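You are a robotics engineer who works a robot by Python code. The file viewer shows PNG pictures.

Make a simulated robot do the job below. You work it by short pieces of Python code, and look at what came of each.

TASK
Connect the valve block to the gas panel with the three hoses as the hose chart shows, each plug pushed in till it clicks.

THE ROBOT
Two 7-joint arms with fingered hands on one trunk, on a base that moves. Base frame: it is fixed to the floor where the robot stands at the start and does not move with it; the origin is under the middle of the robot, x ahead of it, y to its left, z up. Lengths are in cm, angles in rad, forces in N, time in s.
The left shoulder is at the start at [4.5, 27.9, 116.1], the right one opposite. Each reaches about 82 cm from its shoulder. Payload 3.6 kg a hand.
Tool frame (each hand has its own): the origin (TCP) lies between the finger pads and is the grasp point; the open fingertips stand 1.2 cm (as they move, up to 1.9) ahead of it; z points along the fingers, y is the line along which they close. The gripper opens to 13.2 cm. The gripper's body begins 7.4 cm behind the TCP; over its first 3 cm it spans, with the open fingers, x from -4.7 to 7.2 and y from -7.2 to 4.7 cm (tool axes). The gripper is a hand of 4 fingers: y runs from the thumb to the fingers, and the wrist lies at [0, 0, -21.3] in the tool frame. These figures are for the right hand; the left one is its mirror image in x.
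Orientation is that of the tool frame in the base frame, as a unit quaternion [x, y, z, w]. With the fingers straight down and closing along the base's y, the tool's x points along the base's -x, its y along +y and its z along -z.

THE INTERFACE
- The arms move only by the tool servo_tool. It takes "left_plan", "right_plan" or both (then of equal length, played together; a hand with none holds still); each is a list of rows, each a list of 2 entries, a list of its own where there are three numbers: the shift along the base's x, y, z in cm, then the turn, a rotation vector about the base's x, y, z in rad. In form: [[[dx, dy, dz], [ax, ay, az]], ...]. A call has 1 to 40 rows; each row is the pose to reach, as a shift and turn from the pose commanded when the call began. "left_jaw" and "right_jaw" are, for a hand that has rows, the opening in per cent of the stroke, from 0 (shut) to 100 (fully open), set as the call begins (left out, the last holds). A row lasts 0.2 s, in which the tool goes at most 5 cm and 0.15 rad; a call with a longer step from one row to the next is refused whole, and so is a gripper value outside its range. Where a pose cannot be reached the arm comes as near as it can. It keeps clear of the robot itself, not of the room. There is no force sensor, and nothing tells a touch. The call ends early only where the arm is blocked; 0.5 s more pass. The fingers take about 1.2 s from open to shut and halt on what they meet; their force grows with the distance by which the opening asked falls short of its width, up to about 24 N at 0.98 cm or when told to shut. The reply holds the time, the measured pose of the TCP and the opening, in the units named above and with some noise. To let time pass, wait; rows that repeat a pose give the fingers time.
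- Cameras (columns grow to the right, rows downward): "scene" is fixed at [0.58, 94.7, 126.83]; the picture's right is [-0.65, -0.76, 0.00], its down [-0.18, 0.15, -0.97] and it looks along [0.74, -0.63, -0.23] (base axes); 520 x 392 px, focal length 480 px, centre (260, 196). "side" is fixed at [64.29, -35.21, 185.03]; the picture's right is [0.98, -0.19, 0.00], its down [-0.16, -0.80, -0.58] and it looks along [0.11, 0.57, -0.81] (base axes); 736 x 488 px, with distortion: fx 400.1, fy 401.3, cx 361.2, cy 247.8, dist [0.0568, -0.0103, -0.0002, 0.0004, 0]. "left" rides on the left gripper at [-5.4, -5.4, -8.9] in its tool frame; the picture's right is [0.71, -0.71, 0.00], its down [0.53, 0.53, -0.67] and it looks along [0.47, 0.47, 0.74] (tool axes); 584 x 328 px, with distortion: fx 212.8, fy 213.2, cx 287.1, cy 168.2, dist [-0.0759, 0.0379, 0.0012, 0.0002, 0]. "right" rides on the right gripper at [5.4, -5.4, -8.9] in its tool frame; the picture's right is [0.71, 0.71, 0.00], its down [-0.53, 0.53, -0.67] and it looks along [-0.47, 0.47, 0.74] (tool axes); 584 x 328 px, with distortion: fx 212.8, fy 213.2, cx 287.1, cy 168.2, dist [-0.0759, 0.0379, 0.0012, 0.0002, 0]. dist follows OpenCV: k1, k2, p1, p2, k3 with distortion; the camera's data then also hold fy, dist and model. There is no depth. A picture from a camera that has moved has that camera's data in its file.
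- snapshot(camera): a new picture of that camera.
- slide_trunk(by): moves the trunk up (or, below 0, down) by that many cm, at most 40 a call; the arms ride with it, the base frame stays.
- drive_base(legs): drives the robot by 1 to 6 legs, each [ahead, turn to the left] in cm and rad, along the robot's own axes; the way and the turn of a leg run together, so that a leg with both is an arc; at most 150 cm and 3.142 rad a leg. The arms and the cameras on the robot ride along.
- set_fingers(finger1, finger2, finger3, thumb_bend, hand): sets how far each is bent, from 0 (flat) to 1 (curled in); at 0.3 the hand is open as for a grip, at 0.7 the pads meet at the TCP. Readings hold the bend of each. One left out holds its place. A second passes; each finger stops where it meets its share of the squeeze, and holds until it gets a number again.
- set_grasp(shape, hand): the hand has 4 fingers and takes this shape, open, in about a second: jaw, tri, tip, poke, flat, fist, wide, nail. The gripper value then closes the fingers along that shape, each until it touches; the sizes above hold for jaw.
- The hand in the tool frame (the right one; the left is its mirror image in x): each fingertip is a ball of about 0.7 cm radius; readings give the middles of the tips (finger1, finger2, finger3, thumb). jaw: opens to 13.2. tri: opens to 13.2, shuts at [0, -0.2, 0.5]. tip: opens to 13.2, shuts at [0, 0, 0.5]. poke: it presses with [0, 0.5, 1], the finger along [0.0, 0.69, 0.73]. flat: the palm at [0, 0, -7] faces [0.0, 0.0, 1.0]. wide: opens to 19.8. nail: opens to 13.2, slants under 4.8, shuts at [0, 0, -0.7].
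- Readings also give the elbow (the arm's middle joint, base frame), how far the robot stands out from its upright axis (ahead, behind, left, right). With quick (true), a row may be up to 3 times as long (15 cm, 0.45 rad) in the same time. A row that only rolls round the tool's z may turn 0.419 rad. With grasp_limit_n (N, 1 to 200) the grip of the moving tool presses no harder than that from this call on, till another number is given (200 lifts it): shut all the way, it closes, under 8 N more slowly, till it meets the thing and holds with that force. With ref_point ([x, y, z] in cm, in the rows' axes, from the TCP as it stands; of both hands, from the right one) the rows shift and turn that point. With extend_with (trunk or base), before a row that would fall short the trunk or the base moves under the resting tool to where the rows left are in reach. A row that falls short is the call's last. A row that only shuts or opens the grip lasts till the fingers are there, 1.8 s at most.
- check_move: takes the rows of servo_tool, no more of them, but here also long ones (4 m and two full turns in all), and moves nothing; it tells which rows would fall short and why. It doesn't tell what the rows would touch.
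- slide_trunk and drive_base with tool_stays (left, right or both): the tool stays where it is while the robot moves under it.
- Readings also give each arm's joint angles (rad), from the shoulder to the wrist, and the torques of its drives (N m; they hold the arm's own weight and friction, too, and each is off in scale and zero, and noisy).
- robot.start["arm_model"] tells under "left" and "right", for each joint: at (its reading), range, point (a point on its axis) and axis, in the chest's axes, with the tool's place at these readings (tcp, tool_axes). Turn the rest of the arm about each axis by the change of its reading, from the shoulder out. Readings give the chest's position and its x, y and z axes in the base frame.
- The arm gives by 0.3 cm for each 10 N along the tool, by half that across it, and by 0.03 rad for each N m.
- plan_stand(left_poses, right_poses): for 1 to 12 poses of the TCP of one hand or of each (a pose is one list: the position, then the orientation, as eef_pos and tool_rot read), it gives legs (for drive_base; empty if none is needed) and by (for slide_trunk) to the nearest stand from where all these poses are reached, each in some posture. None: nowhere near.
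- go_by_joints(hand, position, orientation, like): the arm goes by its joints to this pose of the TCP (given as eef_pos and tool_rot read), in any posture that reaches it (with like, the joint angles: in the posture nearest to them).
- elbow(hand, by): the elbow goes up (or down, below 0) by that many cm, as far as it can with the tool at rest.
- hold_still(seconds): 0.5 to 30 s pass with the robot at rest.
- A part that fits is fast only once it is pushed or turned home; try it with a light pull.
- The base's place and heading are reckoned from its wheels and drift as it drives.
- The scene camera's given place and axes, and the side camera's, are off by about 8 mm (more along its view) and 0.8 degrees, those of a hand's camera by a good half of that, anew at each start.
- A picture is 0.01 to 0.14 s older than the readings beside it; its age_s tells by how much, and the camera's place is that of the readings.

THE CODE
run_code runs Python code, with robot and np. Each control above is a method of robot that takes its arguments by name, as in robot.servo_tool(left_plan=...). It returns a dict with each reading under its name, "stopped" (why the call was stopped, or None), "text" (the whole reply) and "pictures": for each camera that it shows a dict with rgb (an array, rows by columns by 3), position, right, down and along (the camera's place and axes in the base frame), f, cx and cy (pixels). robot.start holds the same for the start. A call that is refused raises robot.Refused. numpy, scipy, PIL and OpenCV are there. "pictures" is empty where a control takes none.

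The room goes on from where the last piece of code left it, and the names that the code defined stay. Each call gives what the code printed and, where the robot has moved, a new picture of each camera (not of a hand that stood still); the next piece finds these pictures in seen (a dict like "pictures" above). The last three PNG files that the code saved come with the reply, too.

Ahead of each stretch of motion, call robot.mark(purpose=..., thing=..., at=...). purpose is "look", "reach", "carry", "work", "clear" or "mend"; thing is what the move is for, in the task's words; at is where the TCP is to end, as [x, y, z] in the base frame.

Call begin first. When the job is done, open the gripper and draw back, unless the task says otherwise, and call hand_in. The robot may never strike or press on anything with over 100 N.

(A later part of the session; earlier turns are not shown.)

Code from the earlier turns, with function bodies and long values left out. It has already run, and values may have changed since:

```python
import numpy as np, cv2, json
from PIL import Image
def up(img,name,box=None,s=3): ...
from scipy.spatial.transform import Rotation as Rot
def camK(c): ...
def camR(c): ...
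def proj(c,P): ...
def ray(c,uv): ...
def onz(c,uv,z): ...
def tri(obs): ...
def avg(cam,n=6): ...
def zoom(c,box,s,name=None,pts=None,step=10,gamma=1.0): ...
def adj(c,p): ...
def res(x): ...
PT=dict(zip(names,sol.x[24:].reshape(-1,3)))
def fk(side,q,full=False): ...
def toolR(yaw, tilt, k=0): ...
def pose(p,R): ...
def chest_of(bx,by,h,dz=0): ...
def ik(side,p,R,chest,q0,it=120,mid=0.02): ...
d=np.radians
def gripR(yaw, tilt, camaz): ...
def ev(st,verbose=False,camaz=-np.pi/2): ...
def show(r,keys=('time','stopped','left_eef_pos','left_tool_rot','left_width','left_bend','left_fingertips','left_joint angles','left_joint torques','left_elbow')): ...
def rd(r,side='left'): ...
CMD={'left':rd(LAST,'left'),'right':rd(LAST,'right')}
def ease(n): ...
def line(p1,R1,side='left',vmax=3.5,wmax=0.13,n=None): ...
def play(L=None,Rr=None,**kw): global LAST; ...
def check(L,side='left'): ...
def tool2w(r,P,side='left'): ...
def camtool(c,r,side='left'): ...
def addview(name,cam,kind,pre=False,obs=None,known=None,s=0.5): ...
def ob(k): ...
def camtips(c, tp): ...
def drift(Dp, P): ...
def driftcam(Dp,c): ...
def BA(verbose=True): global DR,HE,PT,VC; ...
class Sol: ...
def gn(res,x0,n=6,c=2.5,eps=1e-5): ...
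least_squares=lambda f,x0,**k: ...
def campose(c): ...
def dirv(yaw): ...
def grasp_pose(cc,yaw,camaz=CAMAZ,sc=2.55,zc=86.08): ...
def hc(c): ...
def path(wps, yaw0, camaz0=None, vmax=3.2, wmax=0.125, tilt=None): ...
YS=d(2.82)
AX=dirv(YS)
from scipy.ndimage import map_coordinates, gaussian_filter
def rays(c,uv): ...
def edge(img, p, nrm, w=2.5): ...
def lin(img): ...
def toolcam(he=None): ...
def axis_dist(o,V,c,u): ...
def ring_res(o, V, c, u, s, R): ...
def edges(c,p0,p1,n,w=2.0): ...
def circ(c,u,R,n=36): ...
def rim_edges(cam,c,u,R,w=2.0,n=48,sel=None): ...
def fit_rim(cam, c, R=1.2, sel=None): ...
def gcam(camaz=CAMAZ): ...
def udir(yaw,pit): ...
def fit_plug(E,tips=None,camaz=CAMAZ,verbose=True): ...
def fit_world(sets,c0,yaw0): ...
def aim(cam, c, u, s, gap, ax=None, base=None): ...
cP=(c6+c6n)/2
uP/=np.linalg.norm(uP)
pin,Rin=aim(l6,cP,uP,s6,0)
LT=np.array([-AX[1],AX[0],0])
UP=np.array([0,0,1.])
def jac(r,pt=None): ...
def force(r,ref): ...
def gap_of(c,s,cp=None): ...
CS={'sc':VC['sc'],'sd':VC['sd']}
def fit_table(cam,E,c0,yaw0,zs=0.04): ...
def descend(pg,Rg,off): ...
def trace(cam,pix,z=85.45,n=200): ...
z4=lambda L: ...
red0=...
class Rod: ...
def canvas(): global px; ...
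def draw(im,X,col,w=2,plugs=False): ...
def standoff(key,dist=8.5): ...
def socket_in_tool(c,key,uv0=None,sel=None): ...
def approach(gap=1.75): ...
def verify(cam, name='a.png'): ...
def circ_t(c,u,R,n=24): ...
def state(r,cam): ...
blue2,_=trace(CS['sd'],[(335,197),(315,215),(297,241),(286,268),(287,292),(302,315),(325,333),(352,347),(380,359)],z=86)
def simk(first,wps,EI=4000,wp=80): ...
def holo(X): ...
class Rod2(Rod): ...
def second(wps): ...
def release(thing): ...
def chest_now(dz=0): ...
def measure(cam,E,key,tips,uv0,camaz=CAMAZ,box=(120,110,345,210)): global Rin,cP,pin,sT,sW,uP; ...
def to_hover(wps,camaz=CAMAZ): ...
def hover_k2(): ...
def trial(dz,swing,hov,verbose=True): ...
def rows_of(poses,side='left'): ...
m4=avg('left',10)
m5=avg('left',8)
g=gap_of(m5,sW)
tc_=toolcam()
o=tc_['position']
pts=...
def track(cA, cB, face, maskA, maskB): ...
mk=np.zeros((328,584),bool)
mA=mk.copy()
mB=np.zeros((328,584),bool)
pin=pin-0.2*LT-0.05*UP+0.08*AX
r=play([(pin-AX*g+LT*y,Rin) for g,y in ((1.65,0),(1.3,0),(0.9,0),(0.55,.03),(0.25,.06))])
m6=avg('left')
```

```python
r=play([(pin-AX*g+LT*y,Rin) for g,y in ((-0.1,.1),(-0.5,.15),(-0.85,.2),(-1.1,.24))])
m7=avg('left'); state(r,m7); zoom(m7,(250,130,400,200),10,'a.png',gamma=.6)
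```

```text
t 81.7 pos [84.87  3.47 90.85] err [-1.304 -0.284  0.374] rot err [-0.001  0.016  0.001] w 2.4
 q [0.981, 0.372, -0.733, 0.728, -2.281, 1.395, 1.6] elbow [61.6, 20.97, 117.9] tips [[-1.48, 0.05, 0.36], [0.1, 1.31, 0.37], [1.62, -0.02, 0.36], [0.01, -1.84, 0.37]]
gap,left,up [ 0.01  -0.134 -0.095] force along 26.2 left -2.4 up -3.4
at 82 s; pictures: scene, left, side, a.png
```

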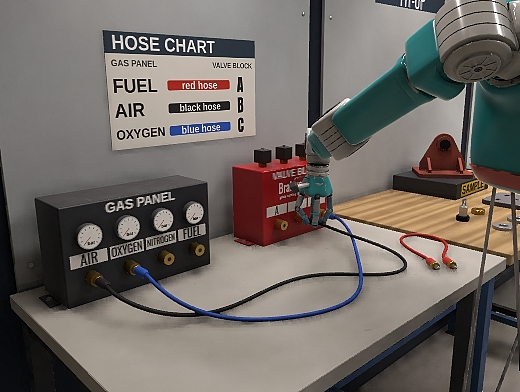

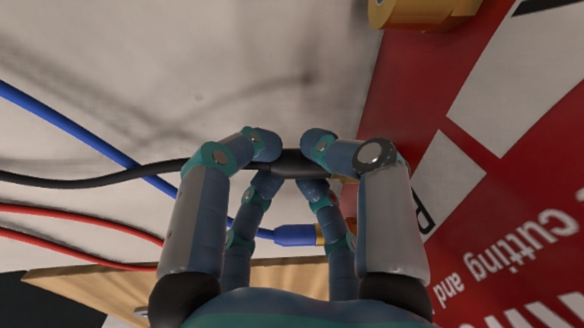

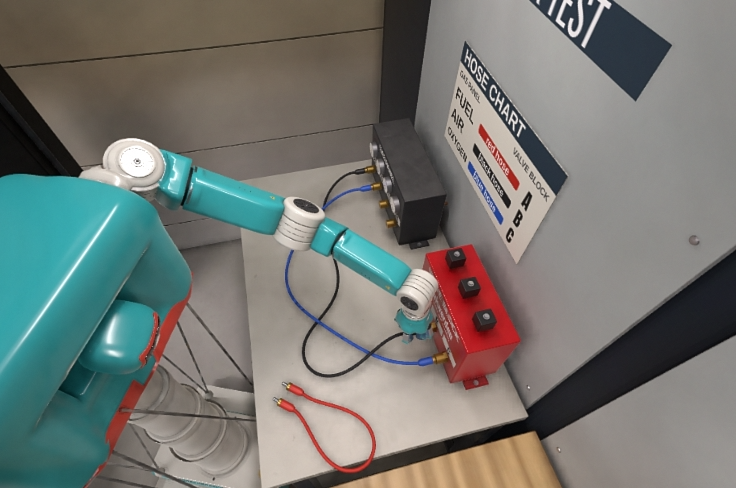

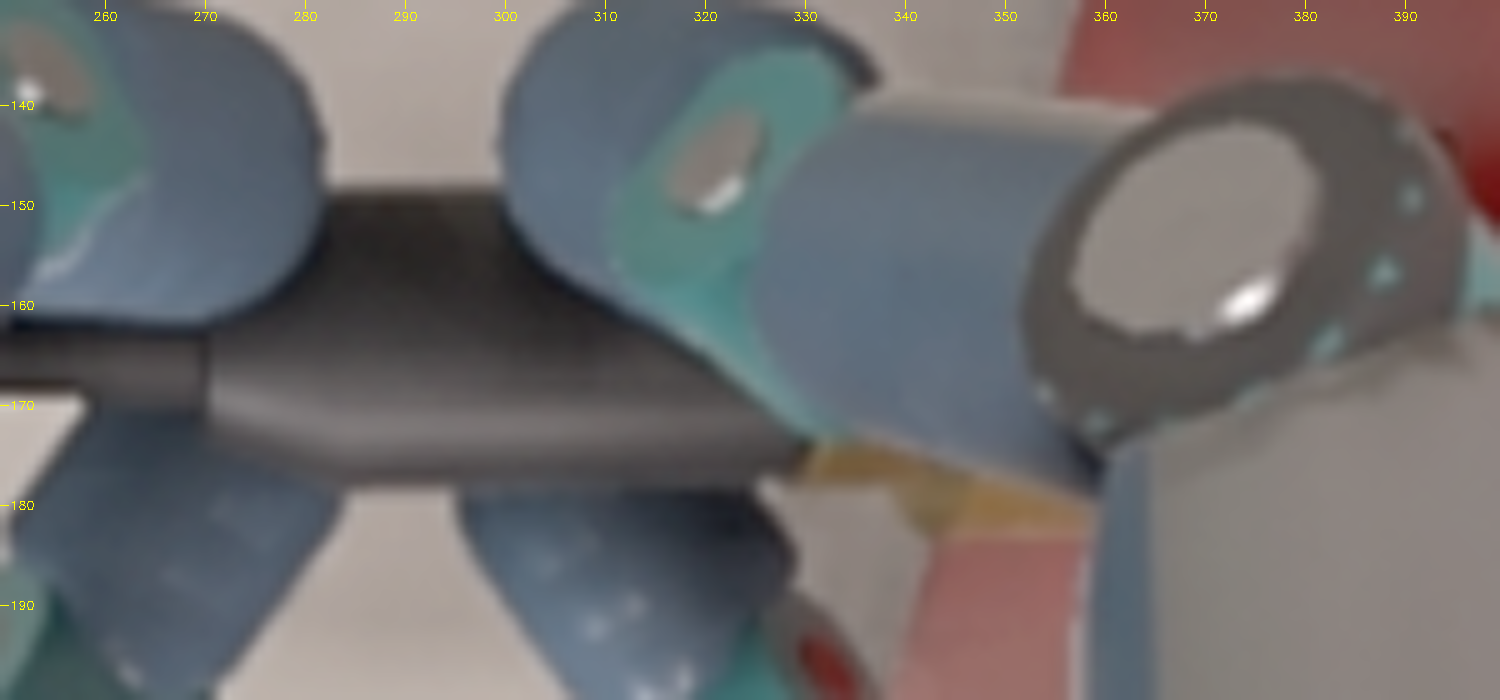

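```python
robot.mark(purpose='work',thing='light pull on black plug in socket B',at=[float(v) for v in pin-0.3*AX])
r=play([(pin-AX*g+LT*y,Rin) for g,y in ((-0.5,.12),(0.1,0),(0.45,-.05),(0.7,-.08))])
m8=avg('left'); state(r,m8)
Image.fromarray(np.vstack([zoom(m7,(250,140,390,195),9,gamma=.6),zoom(m8,(250,140,390,195),9,gamma=.6)])).save('a.png')
sc=avg('scene'); sd=avg('side')
black2,_=trace(CS['sd'],[(340,270),(337,295),(322,320),(306,342),(304,360),(315,373),(335,375),(358,362),(378,345)],z=85.8)
yr=d(144); eA=[([79.5,11.5,90.4],YS),([85.5,11.8,90.4],YS)]; eF=[([78.4,38.3,90.4],YS),([84.4,38.6,90.4],YS)]
ims=[]
for wps in ([([57,-1,91],d(115)),([64,6,93],d(62)),([72,10.5,92.5],d(18))],[([59,-3,93],d(115)),([67,2,96],d(62)),([74,9,94],d(18))]):
    im=canvas(); draw(im,blue2,(0,0,255),3); draw(im,black2,(0,0,0),3); draw(im,red0,(255,180,180),3)
    for EI,wp,col in ((3000,60,(0,160,0)),(5000,80,(200,0,200))):
        R_=Rod2(red0,(yr,yr),EI=EI,wp=wp,h=2.5); R_.GJ=.7*EI; p,y=R_.plug(0)
        R_.move(0,[(p,y),(p+[0,0,2.5],y-d(4))]+wps+eA); draw(im,R_.X,col,2,True); p,y=R_.plug(1); print(p,np.degrees(y))
        R_.move(1,[(p,y),(p+[0,0,3.5],y-d(4)),([54,6,94],d(115)),([58,22,95],d(75)),([67,35,93],d(28))]+eF); draw(im,R_.X,col,1,True); print('twist',R_.tw)
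    ims.append(im[:,:480])
Image.fromarray(np.hstack(ims)).save('b.png')
a=zoom(sc,(410,240,480,292),11); b=zoom(sd,(260,370,330,422),11,pts=proj(CS['sd'],[PT[k] for k in('r1c','r1b','r2c','r2b')]))
Image.fromarray(np.hstack([a,b])).save('c.png')
```

```text
t 82.7 pos [84.73  3.4  90.76] err [0.338 0.054 0.284] rot err [ 0.002 -0.004  0.005] w 2.39
 q [0.946, 0.401, -0.74, 0.841, -2.304, 1.414, 1.663] elbow [61.37, 22.43, 116.95] tips [[-1.46, -0.03, 0.42], [0.0, 1.2, 0.39], [1.62, -0.02, 0.36], [0.01, -1.84, 0.37]]
gap,left,up [ 0.14  -0.097 -0.209] force along -8.9 left -2.1 up 0.0
[46.57  -9.714 85.241] 154.6220571102302
twist -0.21486250649855698
[ 41.517 -14.459  85.166] -157.39385056586116
twist -6.329903684048771
[47.188 -9.363 85.241] 151.4760058688156
twist -0.2211701180414476
[ 42.716 -13.613  85.164] -163.6914727759147
twist -6.351384521312017
at 83 s; pictures: scene, right, side, a.png, b.png, c.png
```

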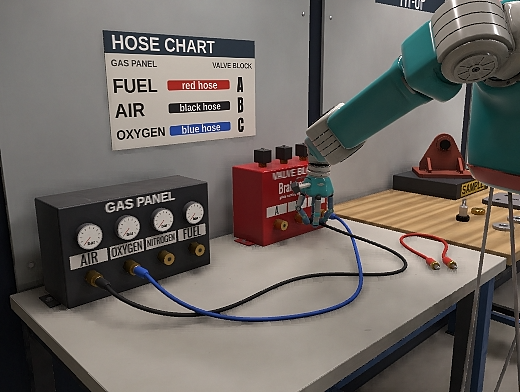

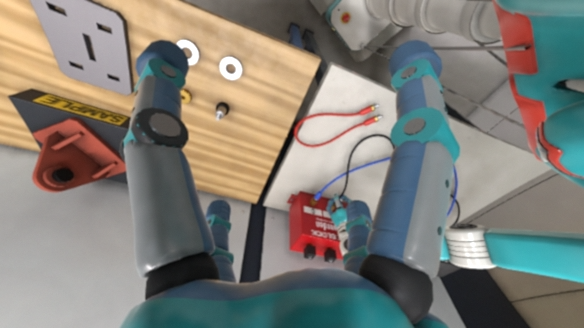

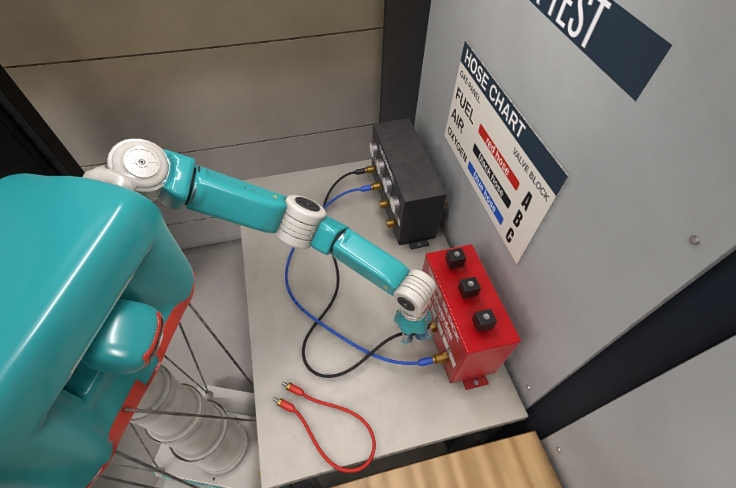

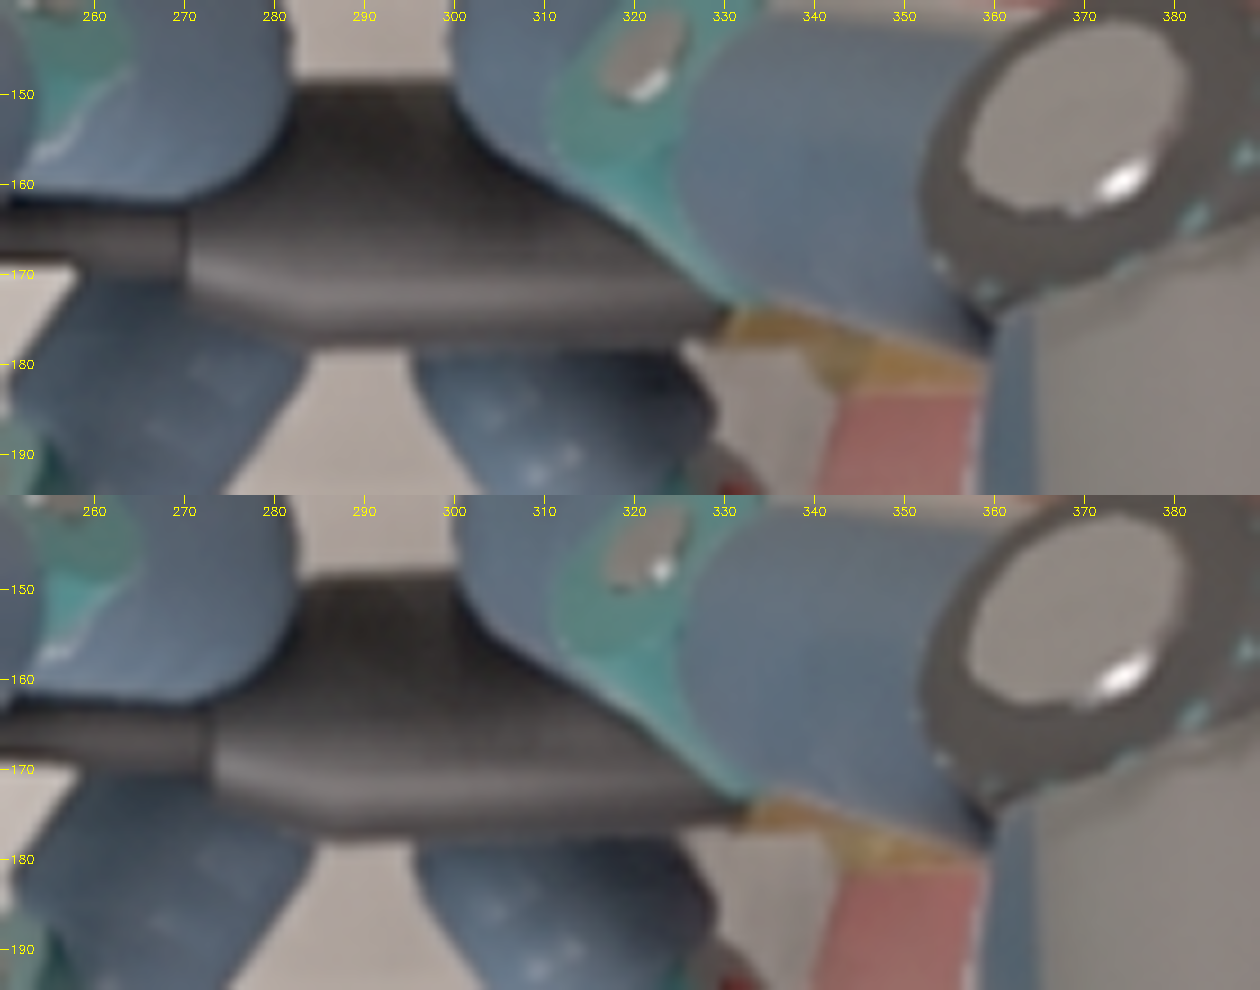

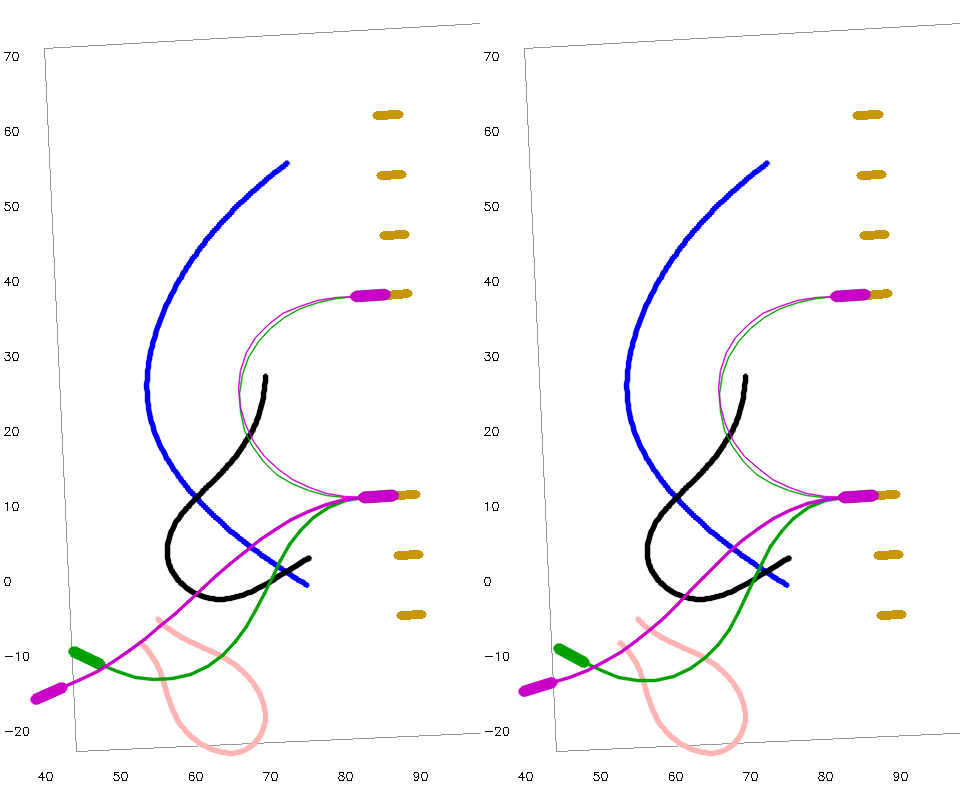

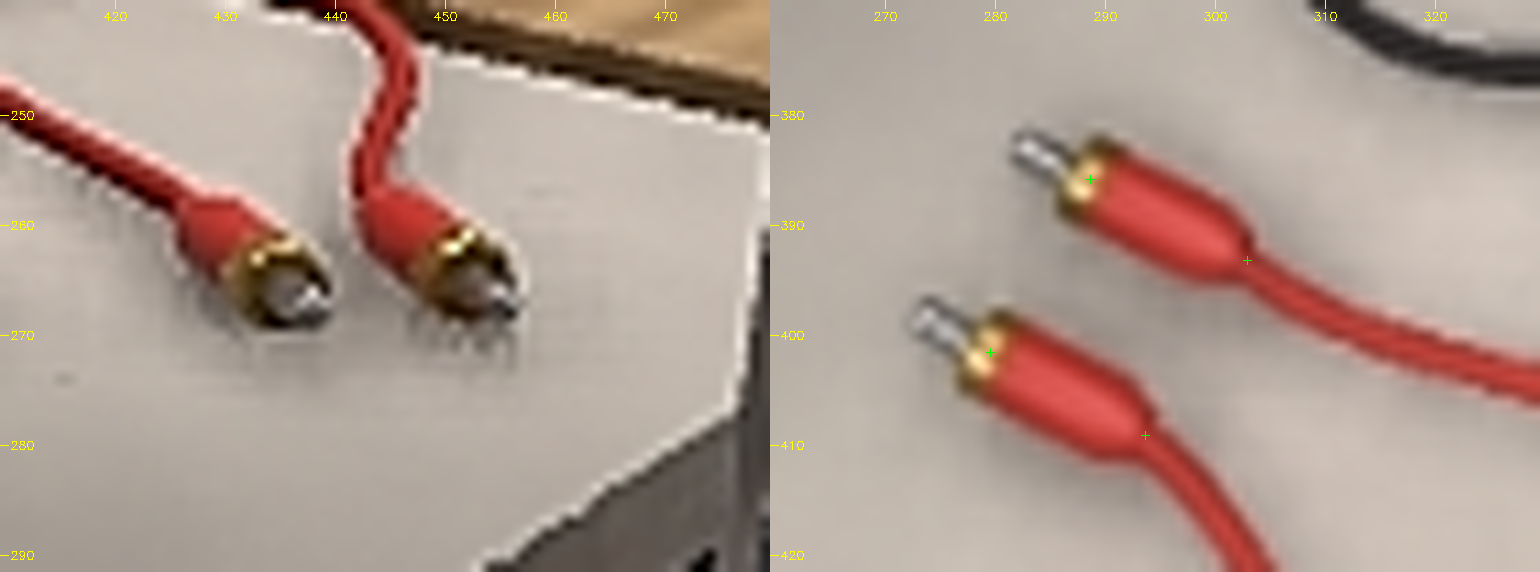

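```python
cands={'low':[([57,-1,91],d(115)),([64,6,93],d(62)),([72,10.5,92.5],d(18))],
'left first':[([53.5,4,91],d(125)),([56,16,94],d(95)),([67,20,95],d(50)),([76,14,93],d(12))],
'high':[([56,0,97],d(125)),([62,6,107],d(85)),([73,11,106],d(35)),([78,11.5,97],d(8))],
'late turn':[([56,1,92],d(140)),([64,8,95],d(115)),([74,13,95],d(60)),([78,12,92.5],d(20))],
'right':[([59,-4,91],d(120)),([68,-3,94],d(85)),([76,4,95],d(50)),([78,10,93],d(15))],
'wide':[([53.5,4,91],d(125)),([58,20,96],d(90)),([72,24,98],d(50)),([78,15,94],d(15))]}
ims=[]
for nm,wps in cands.items():
    im=canvas(); draw(im,blue2,(0,0,255),3); draw(im,black2,(0,0,0),3); draw(im,red0,(255,180,180),3); out=nm
    for EI,wp,col in ((3000,60,(0,160,0)),(5000,80,(200,0,200)),(4000,130,(255,140,0))):
        R_=Rod2(red0,(yr,yr),EI=EI,wp=wp,h=2.5); p,y=R_.plug(0)
        R_.move(0,[(p,y),(p+[0,0,2.5],y-d(4))]+wps+eA); draw(im,R_.X,col,2,True); p,y=R_.plug(1); out+=f' | {p[0]:.1f},{p[1]:.1f} {np.degrees(y)%360:.0f}'
    print(out); cv2.putText(im,nm,(150,380),0,.8,(0,0,0),2); ims.append(im[350:,:480])
Image.fromarray(np.vstack([np.hstack(ims[:3]),np.hstack(ims[3:])])).save('b.png')
```

```text
low | 46.6,-9.7 155 | 41.5,-14.5 203 | 50.1,-7.7 133
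left first | 46.9,-10.4 156 | 43.5,-14.3 197 | 49.9,-7.9 137
high | 49.5,-8.1 141 | 47.4,-9.7 160 | 50.5,-7.5 131
late turn | 48.3,-8.9 147 | 44.6,-12.0 180 | 50.3,-7.6 132
right | 47.3,-9.2 150 | 42.9,-12.9 192 | 50.0,-7.7 133
wide | 44.4,-13.9 184 | 43.4,-17.2 233 | 49.2,-9.0 148
at 83 s; pictures: b.png
```

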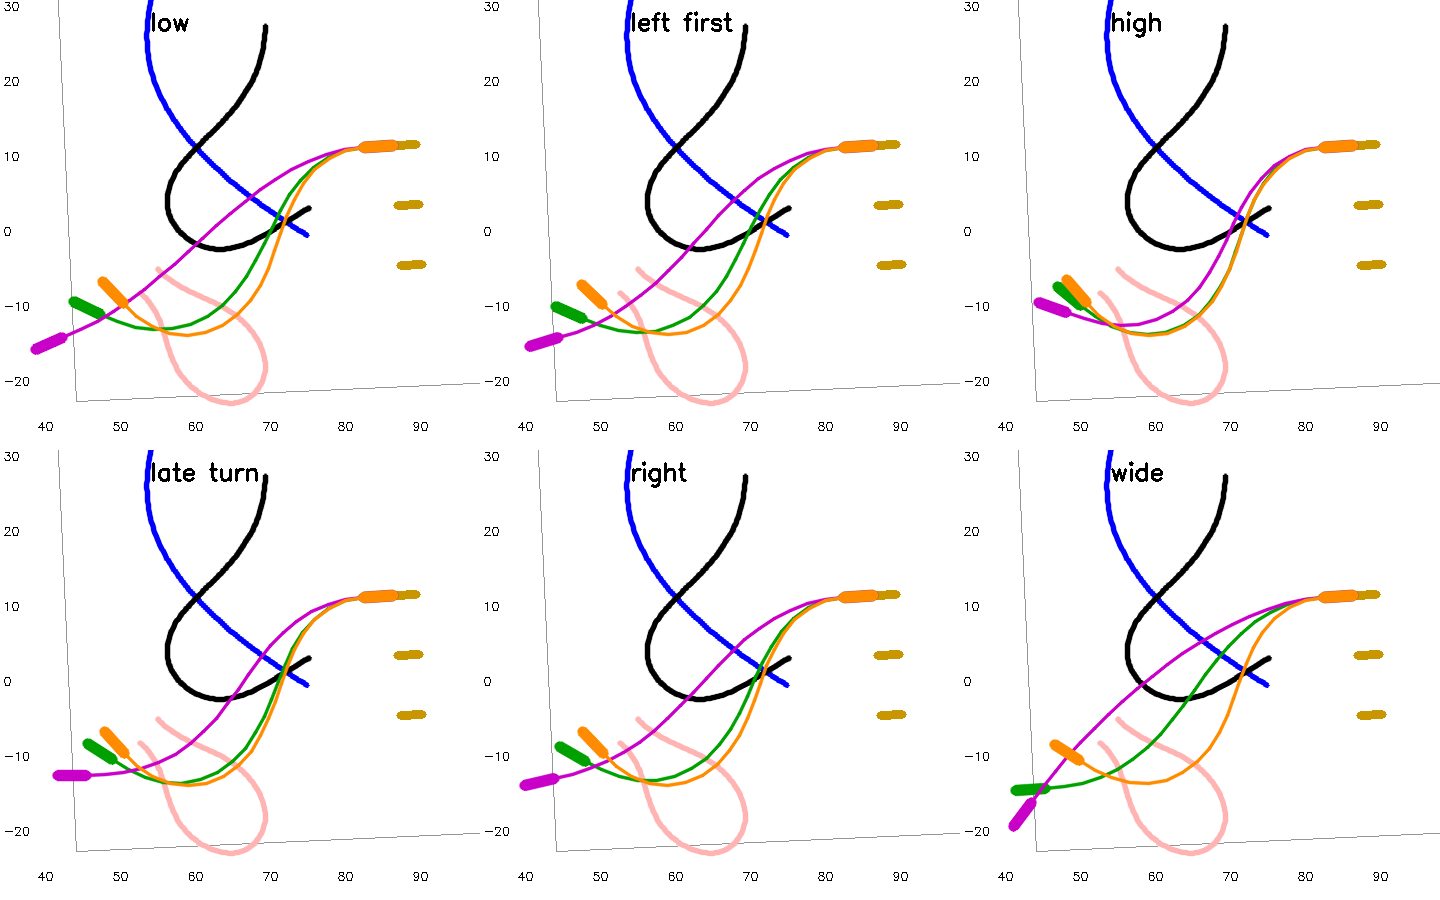

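```python
T=d(5); yr=np.arctan2(*(PT['r1c']-PT['r1b'])[[1,0]]); print(np.degrees(yr)); yr=d(144)
pg,Rg=grasp_pose(PT['r1c'],yr,sc=2.42,zc=86.0); OFF=np.array([-0.15,-0.1,0.25]); y0=YS+np.pi
def hover_r1():
    p0=CMD['left'][0]
    return path([(p0+[-0.5,0,2.6],y0),([75,2,96.5],d(175)),([62,-2,95.5],d(155)),(pg+[0,0,5.5]-OFF,yr)],y0)
pA=standoff('A')
def arc_r1(p): return [(p+[0,0,1.2],yr),(p+[0.2,0.5,4.5],yr-d(3)),([56.5,1,97.5],d(130)),([63,6.5,106],d(92)),([73,11,105],d(42)),([77.8,11.4,97],d(10)),(pA-OFF,YS)]
Lh=hover_r1(); sv=CMD['left']; CMD['left']=(pg,Rg); La=path(arc_r1(pg),yr); CMD['left']=sv; print(len(Lh),len(La))
c=check(Lh[1::2]+[Lh[-1],(pg,Rg)]+La[1::2]+[La[-1],(pA+7.1*AX,La[-1][1])]); assert 'every row' in c['text']
release('black plug in socket B')
robot.mark(purpose='reach',thing='red hose plug',at=[float(v) for v in pg])
r=play(hover_r1())
m1=avg('left',8); sc=avg('scene'); sd=avg('side')
zoom(m1,(220,70,350,170),10,'a.png',gamma=.8)
a=zoom(sc,(275,195,345,245),12,gamma=.7); b=zoom(sd,(390,315,460,365),12,gamma=.7)
Image.fromarray(np.hstack([a,b])).save('b.png')
```

```text
143.9890418900764
14 26
every row is in reach
left fingertips at the last pose, as now bent (base frame): [[87.1, 10.8, 90.8], [86.8, 12.6, 90.8], [84.8, 12.8, 90.7], [84.8, 10.4, 90.6]]
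t 83.7 pos [84.57  3.12 90.79] err [-0.168 -0.323  0.314] rot err [-0.004 -0.002  0.001] w 4.29
 q [0.955, 0.391, -0.74, 0.81, -2.295, 1.405, 1.646] elbow [61.66, 21.89, 117.05] tips [[-2.78, 0.02, 0.54], [0.03, 2.8, 0.55], [2.82, 0.02, 0.49], [-0.03, -2.87, 0.59]]
t 87.0 pos [54.58 -3.54 91.93] err [-0.214 -0.086  0.152] rot err [-0.003  0.001 -0.003] w 4.11
 q [0.784, 0.391, -1.114, 1.775, -2.19, 1.719, 1.883] elbow [57.97, 24.35, 112.1] tips [[-2.81, -0.06, 0.6], [-0.06, 2.81, 0.68], [2.76, -0.02, 0.5], [-0.05, -2.71, 0.52]]
at 87 s; pictures: scene, left, side, a.png, b.png
```

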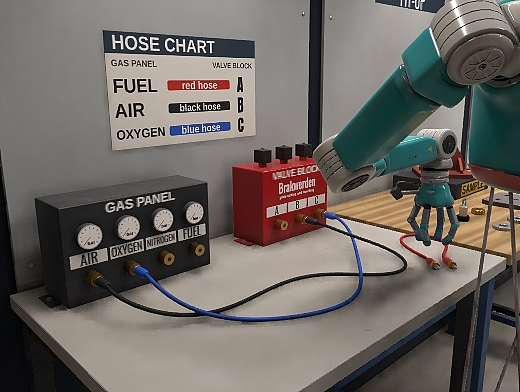

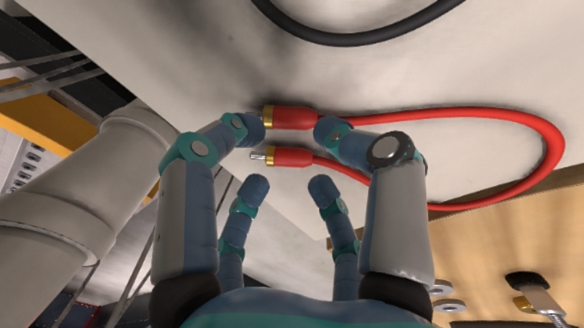

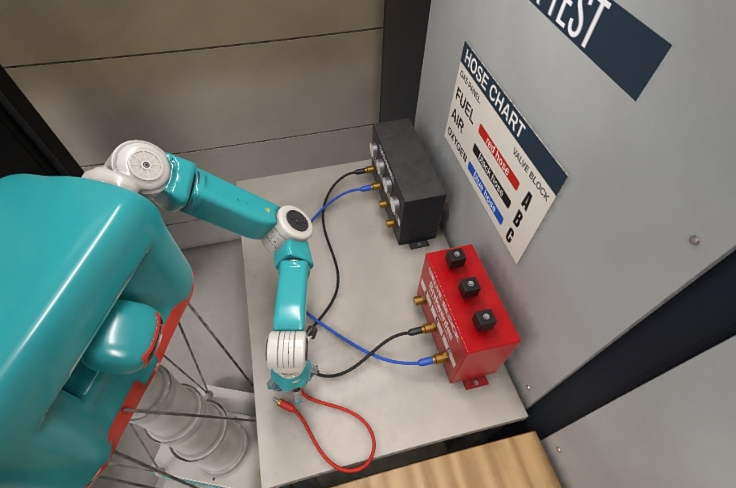

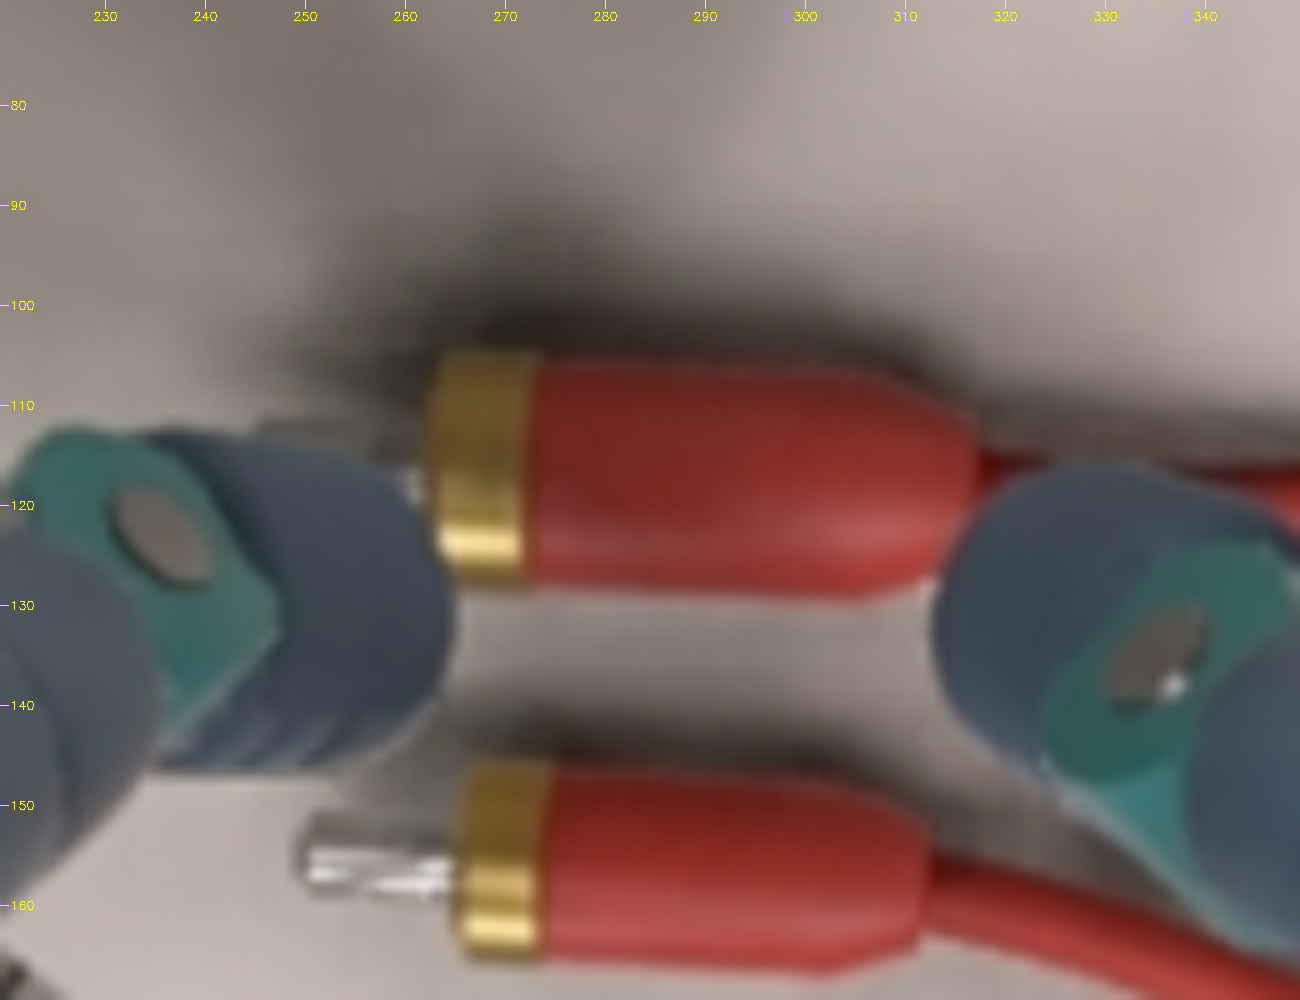

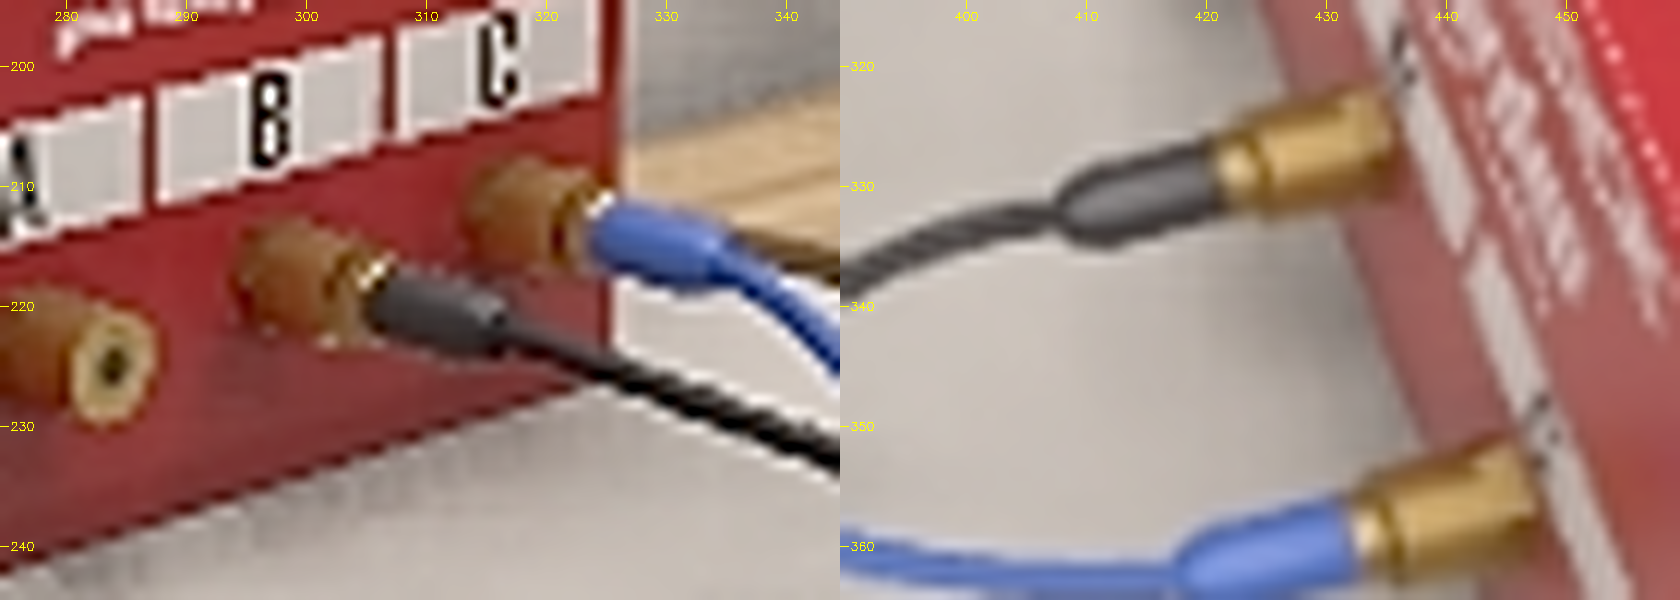

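```python
E=dict(top=edges(m1,(277,105.2),(303,106.2),12,1.5),bot=edges(m1,(276,128.2),(303,129.4),12,1.5),bd=edges(m1,(273,108),(272,119),6,1.5),fr=edges(m1,(262.5,108),(261.8,113),3,1.5),bk=edges(m1,(317.5,112),(317.3,114),2,1.5))
fit_table(m1,E,PT['r1c'],yr,zs=1)
cc,yr=fit_table(m1,E,PT['r1c'],yr); print(cc-PT['r1c'])
pg,Rg=grasp_pose(cc,yr,sc=2.4,zc=85.98); print(pg)
off=campose(m1)[0]-CMD['left'][0]; print(off); off[2]=(off[2]+0.152+0.25)/3
assert np.linalg.norm(cc-PT['r1c'])<0.6
r=play(descend(pg,Rg,off))
m2=avg('left',4); zoom(m2,(200,105,360,225),9,'a.png',gamma=.8)
```

```text
front [52.608 -2.302 86.287] yaw 143.3 pitch 0.023 cost 3.4 {'top': 0.867, 'bot': 0.871}
front [52.535 -2.37  86.101] yaw 143.6 pitch 0.012 cost 6.2 {'top': 0.877, 'bot': 0.88}
[-0.115 -0.268  0.05 ]
[54.503 -3.823 86.508]
[-0.246 -0.217  0.214]
t 88.5 pos [54.61 -3.75 86.44] err [-0.139 -0.144  0.137] rot err [ 0.001  0.003 -0.003] w 4.11
 q [0.737, 0.358, -1.178, 1.637, -2.26, 1.595, 1.81] elbow [56.71, 24.0, 110.48] tips [[-2.81, -0.06, 0.6], [-0.06, 2.81, 0.68], [2.76, -0.02, 0.5], [-0.05, -2.71, 0.52]]
at 88 s; pictures: scene, left, side, a.png
```

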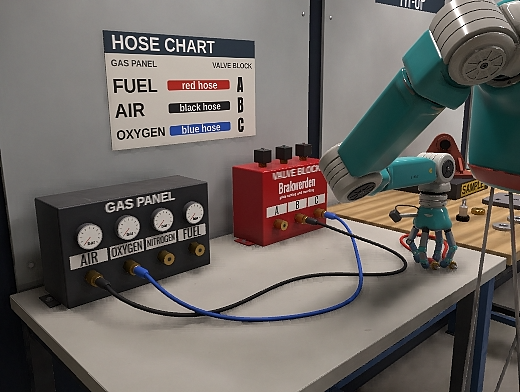

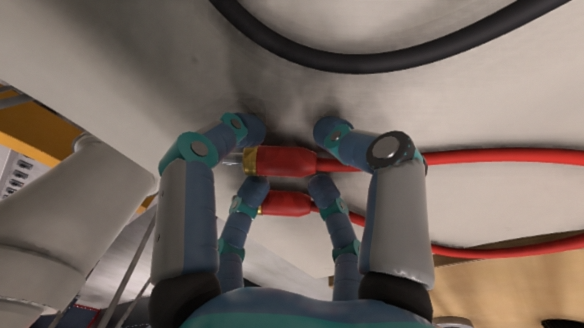

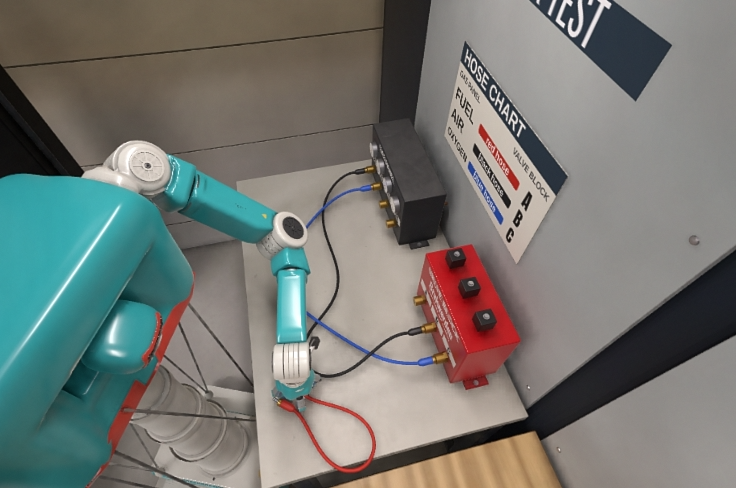

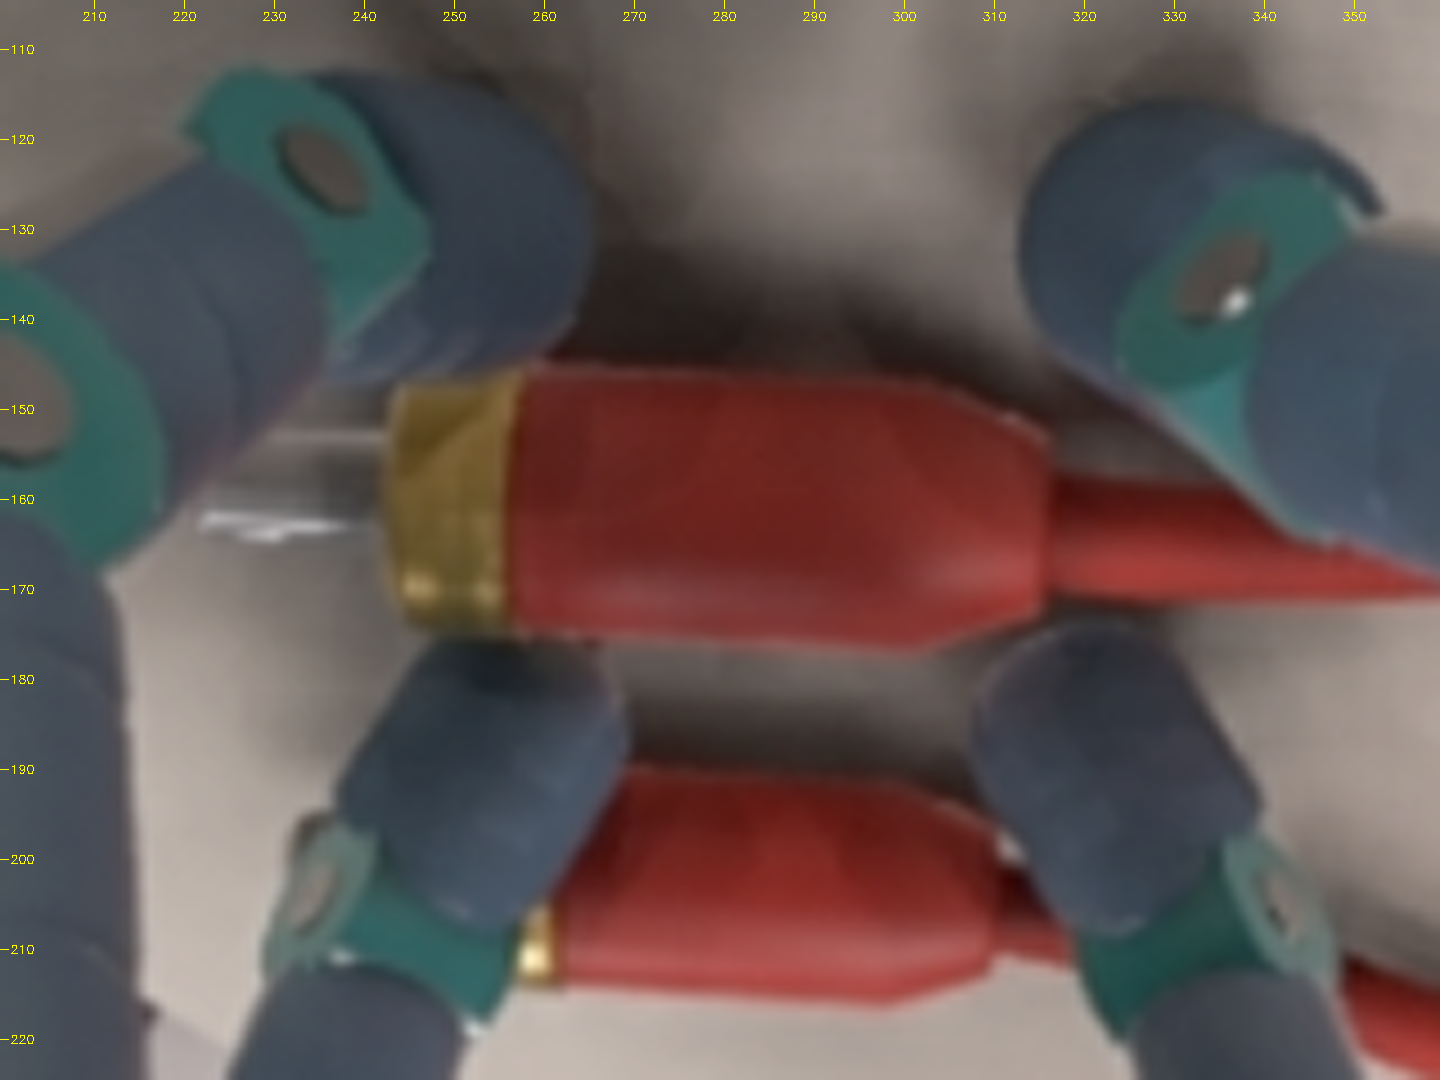

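```python
r=play([CMD['left']]*2,left_jaw=0)
assert 1.9<r['left_width']<3.2
OFF=np.array([-0.15,-0.15,0.2]); La=path(arc_r1(CMD['left'][0]),yr)
c=check(La); assert 'every row' in c['text']
robot.mark(purpose='carry',thing='red hose plug to valve block socket A',at=[float(v) for v in standoff('A',2.5)])
r=play(La)
m4=avg('left',10); ST=r
zoom(m4,(120,110,345,210),7,'a.png',gamma=.8)
```

```text
t 90.1 pos [54.64 -3.71 86.58] err [-0.109 -0.104  0.277] rot err [ 0.001  0.003 -0.003] w 2.29
 q [0.737, 0.36, -1.176, 1.639, -2.258, 1.597, 1.812] elbow [56.76, 23.99, 110.62] tips [[-1.71, 0.02, 0.51], [0.05, 1.62, 0.48], [1.66, -0.01, 0.48], [0.05, -1.56, 0.32]]
every row is in reach
left fingertips at the last pose, as now bent (base frame): [[80.4, 10.4, 90.6], [80.2, 12.8, 90.6], [77.9, 12.6, 90.5], [78.0, 10.3, 90.5]]
t 95.8 pos [78.98 11.56 90.94] err [-0.255 -0.041  0.22 ] rot err [ 0.005 -0.     0.004] w 2.28
 q [0.977, 0.86, -1.281, 1.412, -1.925, 1.208, -1.141] elbow [63.14, 34.44, 122.63] tips [[-1.68, 0.01, 0.55], [0.05, 1.62, 0.48], [1.46, 0.04, 0.38], [-0.06, -1.48, 0.4]]
at 96 s; pictures: scene, left, side, a.png
```

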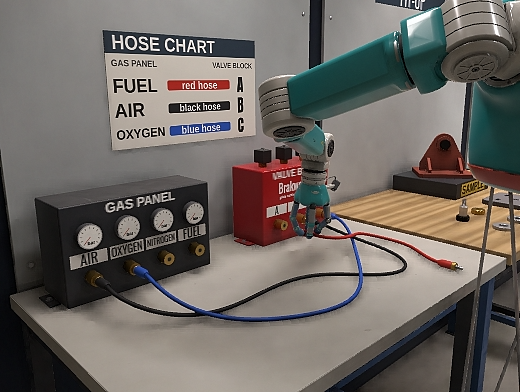

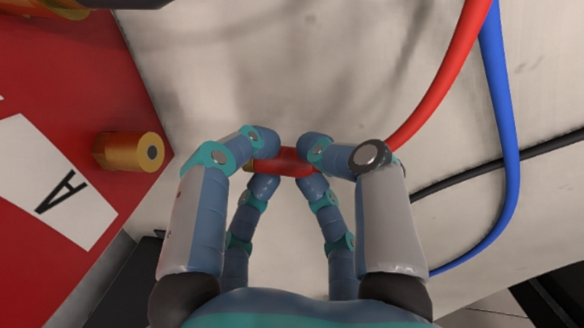

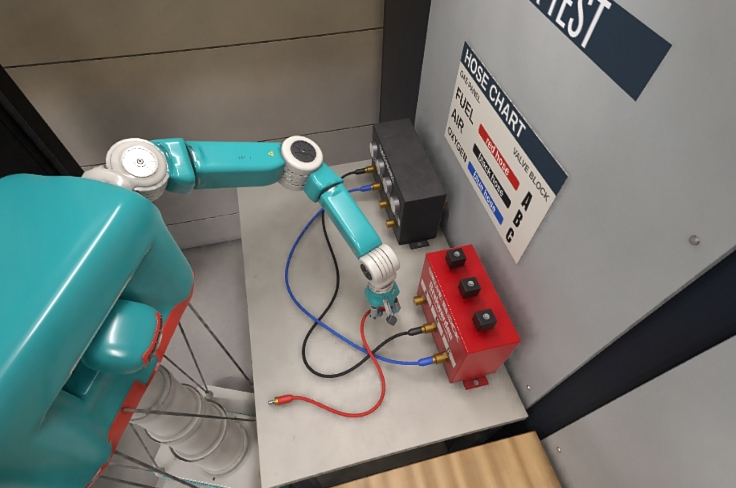

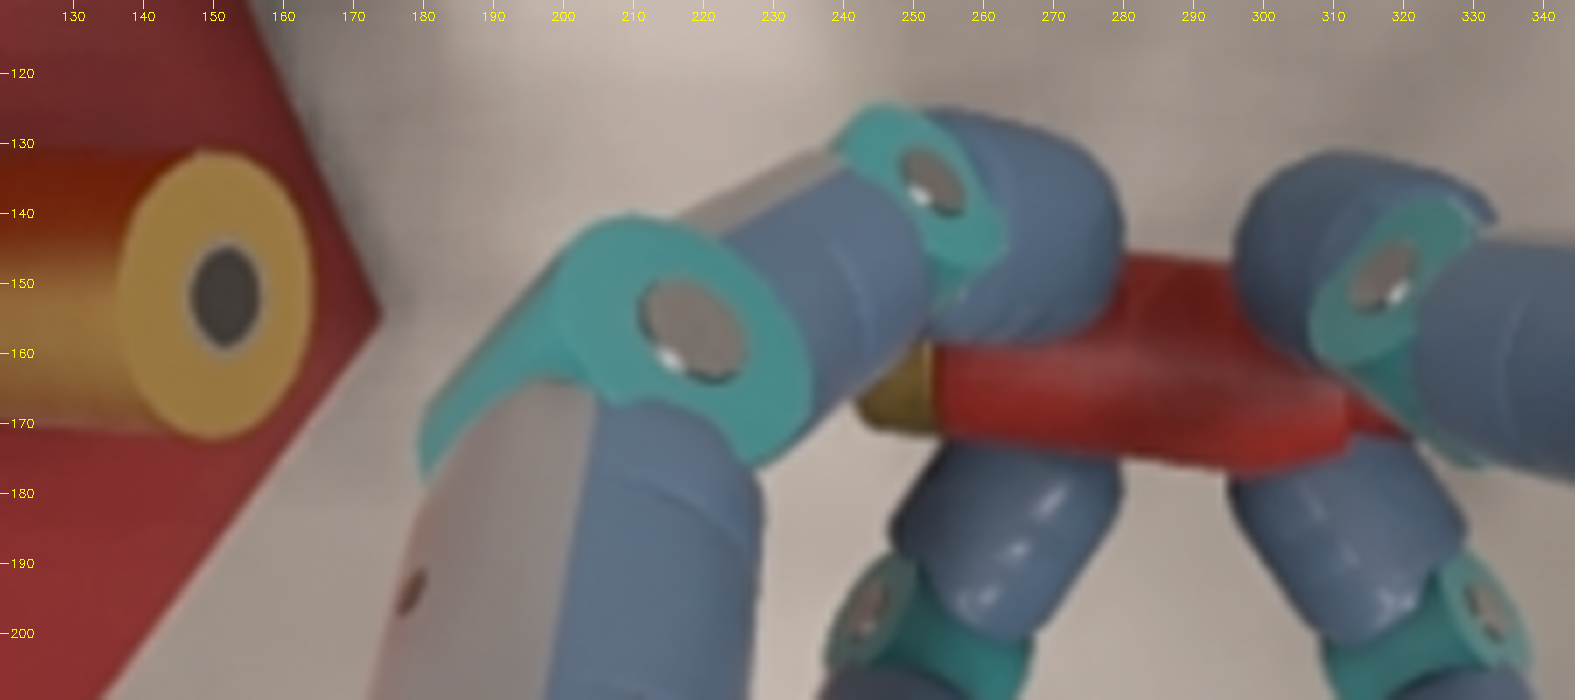

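```python
E=dict(top=edges(m4,(282,145.6),(293.5,146.9),8),bot=edges(m4,(281,175),(293,176.7),7),cb=edges(m4,(246,171),(252,171.6),4),bd=edges(m4,(253,160),(253.6,169),6,1.5),fr=edges(m4,(241.8,167.3),(243,169.5),2,1.5),bk=edges(m4,(312.2,167),(312,172),3,1.5))
measure(m4,E,'A',ST['left_fingertips'],(151.8,152))
v=pin-CMD['left'][0]; assert abs(v@LT)<0.7 and abs(v[2])<0.7 and 5<v@AX<6.6
c=check(approach()+[(pin,Rin),(pin+1.2*AX,Rin)]); assert 'every row' in c['text']
r=play(approach(1.8)); m5=avg('left',8); REF=r
print(campose(m5)[0]-CMD['left'][0]); verify(m5,'b.png')
mA=np.zeros((328,584),bool); mA[40:325,4:135]=True; mA[120:185,80:180]=False
mB=np.zeros((328,584),bool); mB[40:325,4:146]=True
v=track(m4,m5,sW+2.95*AX,mA,mB)
```

```text
collar front [ 2.514  0.085 -1.058] yaw 0.018 pitch -0.201 axis at x=0 [ 0.     0.039 -0.545] tip [ 3.788  0.109 -1.317] cost 5.3
{'top': 0.863, 'bot': 0.865, 'cb': 0.914} {'bd': 0.7, 'fr': -0.02, 'bk': 4.0}
collar front [ 2.542  0.099 -1.081] yaw 0.000 pitch -0.181 axis at x=0 [ 0.     0.098 -0.614] tip [ 3.821  0.1   -1.315] cost 3.2
{'top': 0.871, 'bot': 0.87, 'cb': 0.917} {'bd': 0.7, 'fr': -0.01, 'bk': 4.01}
A seen at [87.616 11.9   90.345] R 1.244 vs map [ 0.041  0.031 -0.025]
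to go 5.916821826893729 left -0.10896469394910493 up 0.036213742433062635 turn [ 0.005 -0.104 -0.013] off [-0.214 -0.086  0.158]
every row is in reach
left fingertips at the last pose, as now bent (base frame): [[87.4, 10.7, 90.7], [87.4, 13.0, 90.7], [85.2, 12.8, 90.4], [85.3, 10.7, 90.4]]
t 97.3 pos [83.18 11.67 91.1 ] err [-0.172 -0.025  0.344] rot err [0.006 0.002 0.003] w 2.28
 q [1.004, 0.827, -1.288, 1.3, -1.986, 1.147, -1.196] elbow [63.25, 33.32, 122.48] tips [[-1.68, 0.01, 0.55], [0.05, 1.62, 0.48], [1.46, 0.04, 0.38], [-0.06, -1.48, 0.4]]
[-0.192 -0.005  0.286]
gap,left,up by readings [ 1.775 -0.071 -0.124]
socket top edge, seen minus aligned (px) [ 2.5  0.5  1.1 -1.  -1.2 -1.3 -1.1]
835 px; shift [ 0.071 -0.111 -0.046] rot [ 0.001 -0.01   0.002] cost 326 => socket from tip: ahead 0.33 left 0.04 up -0.14
at 97 s; pictures: scene, left, side, a.png, b.png
```

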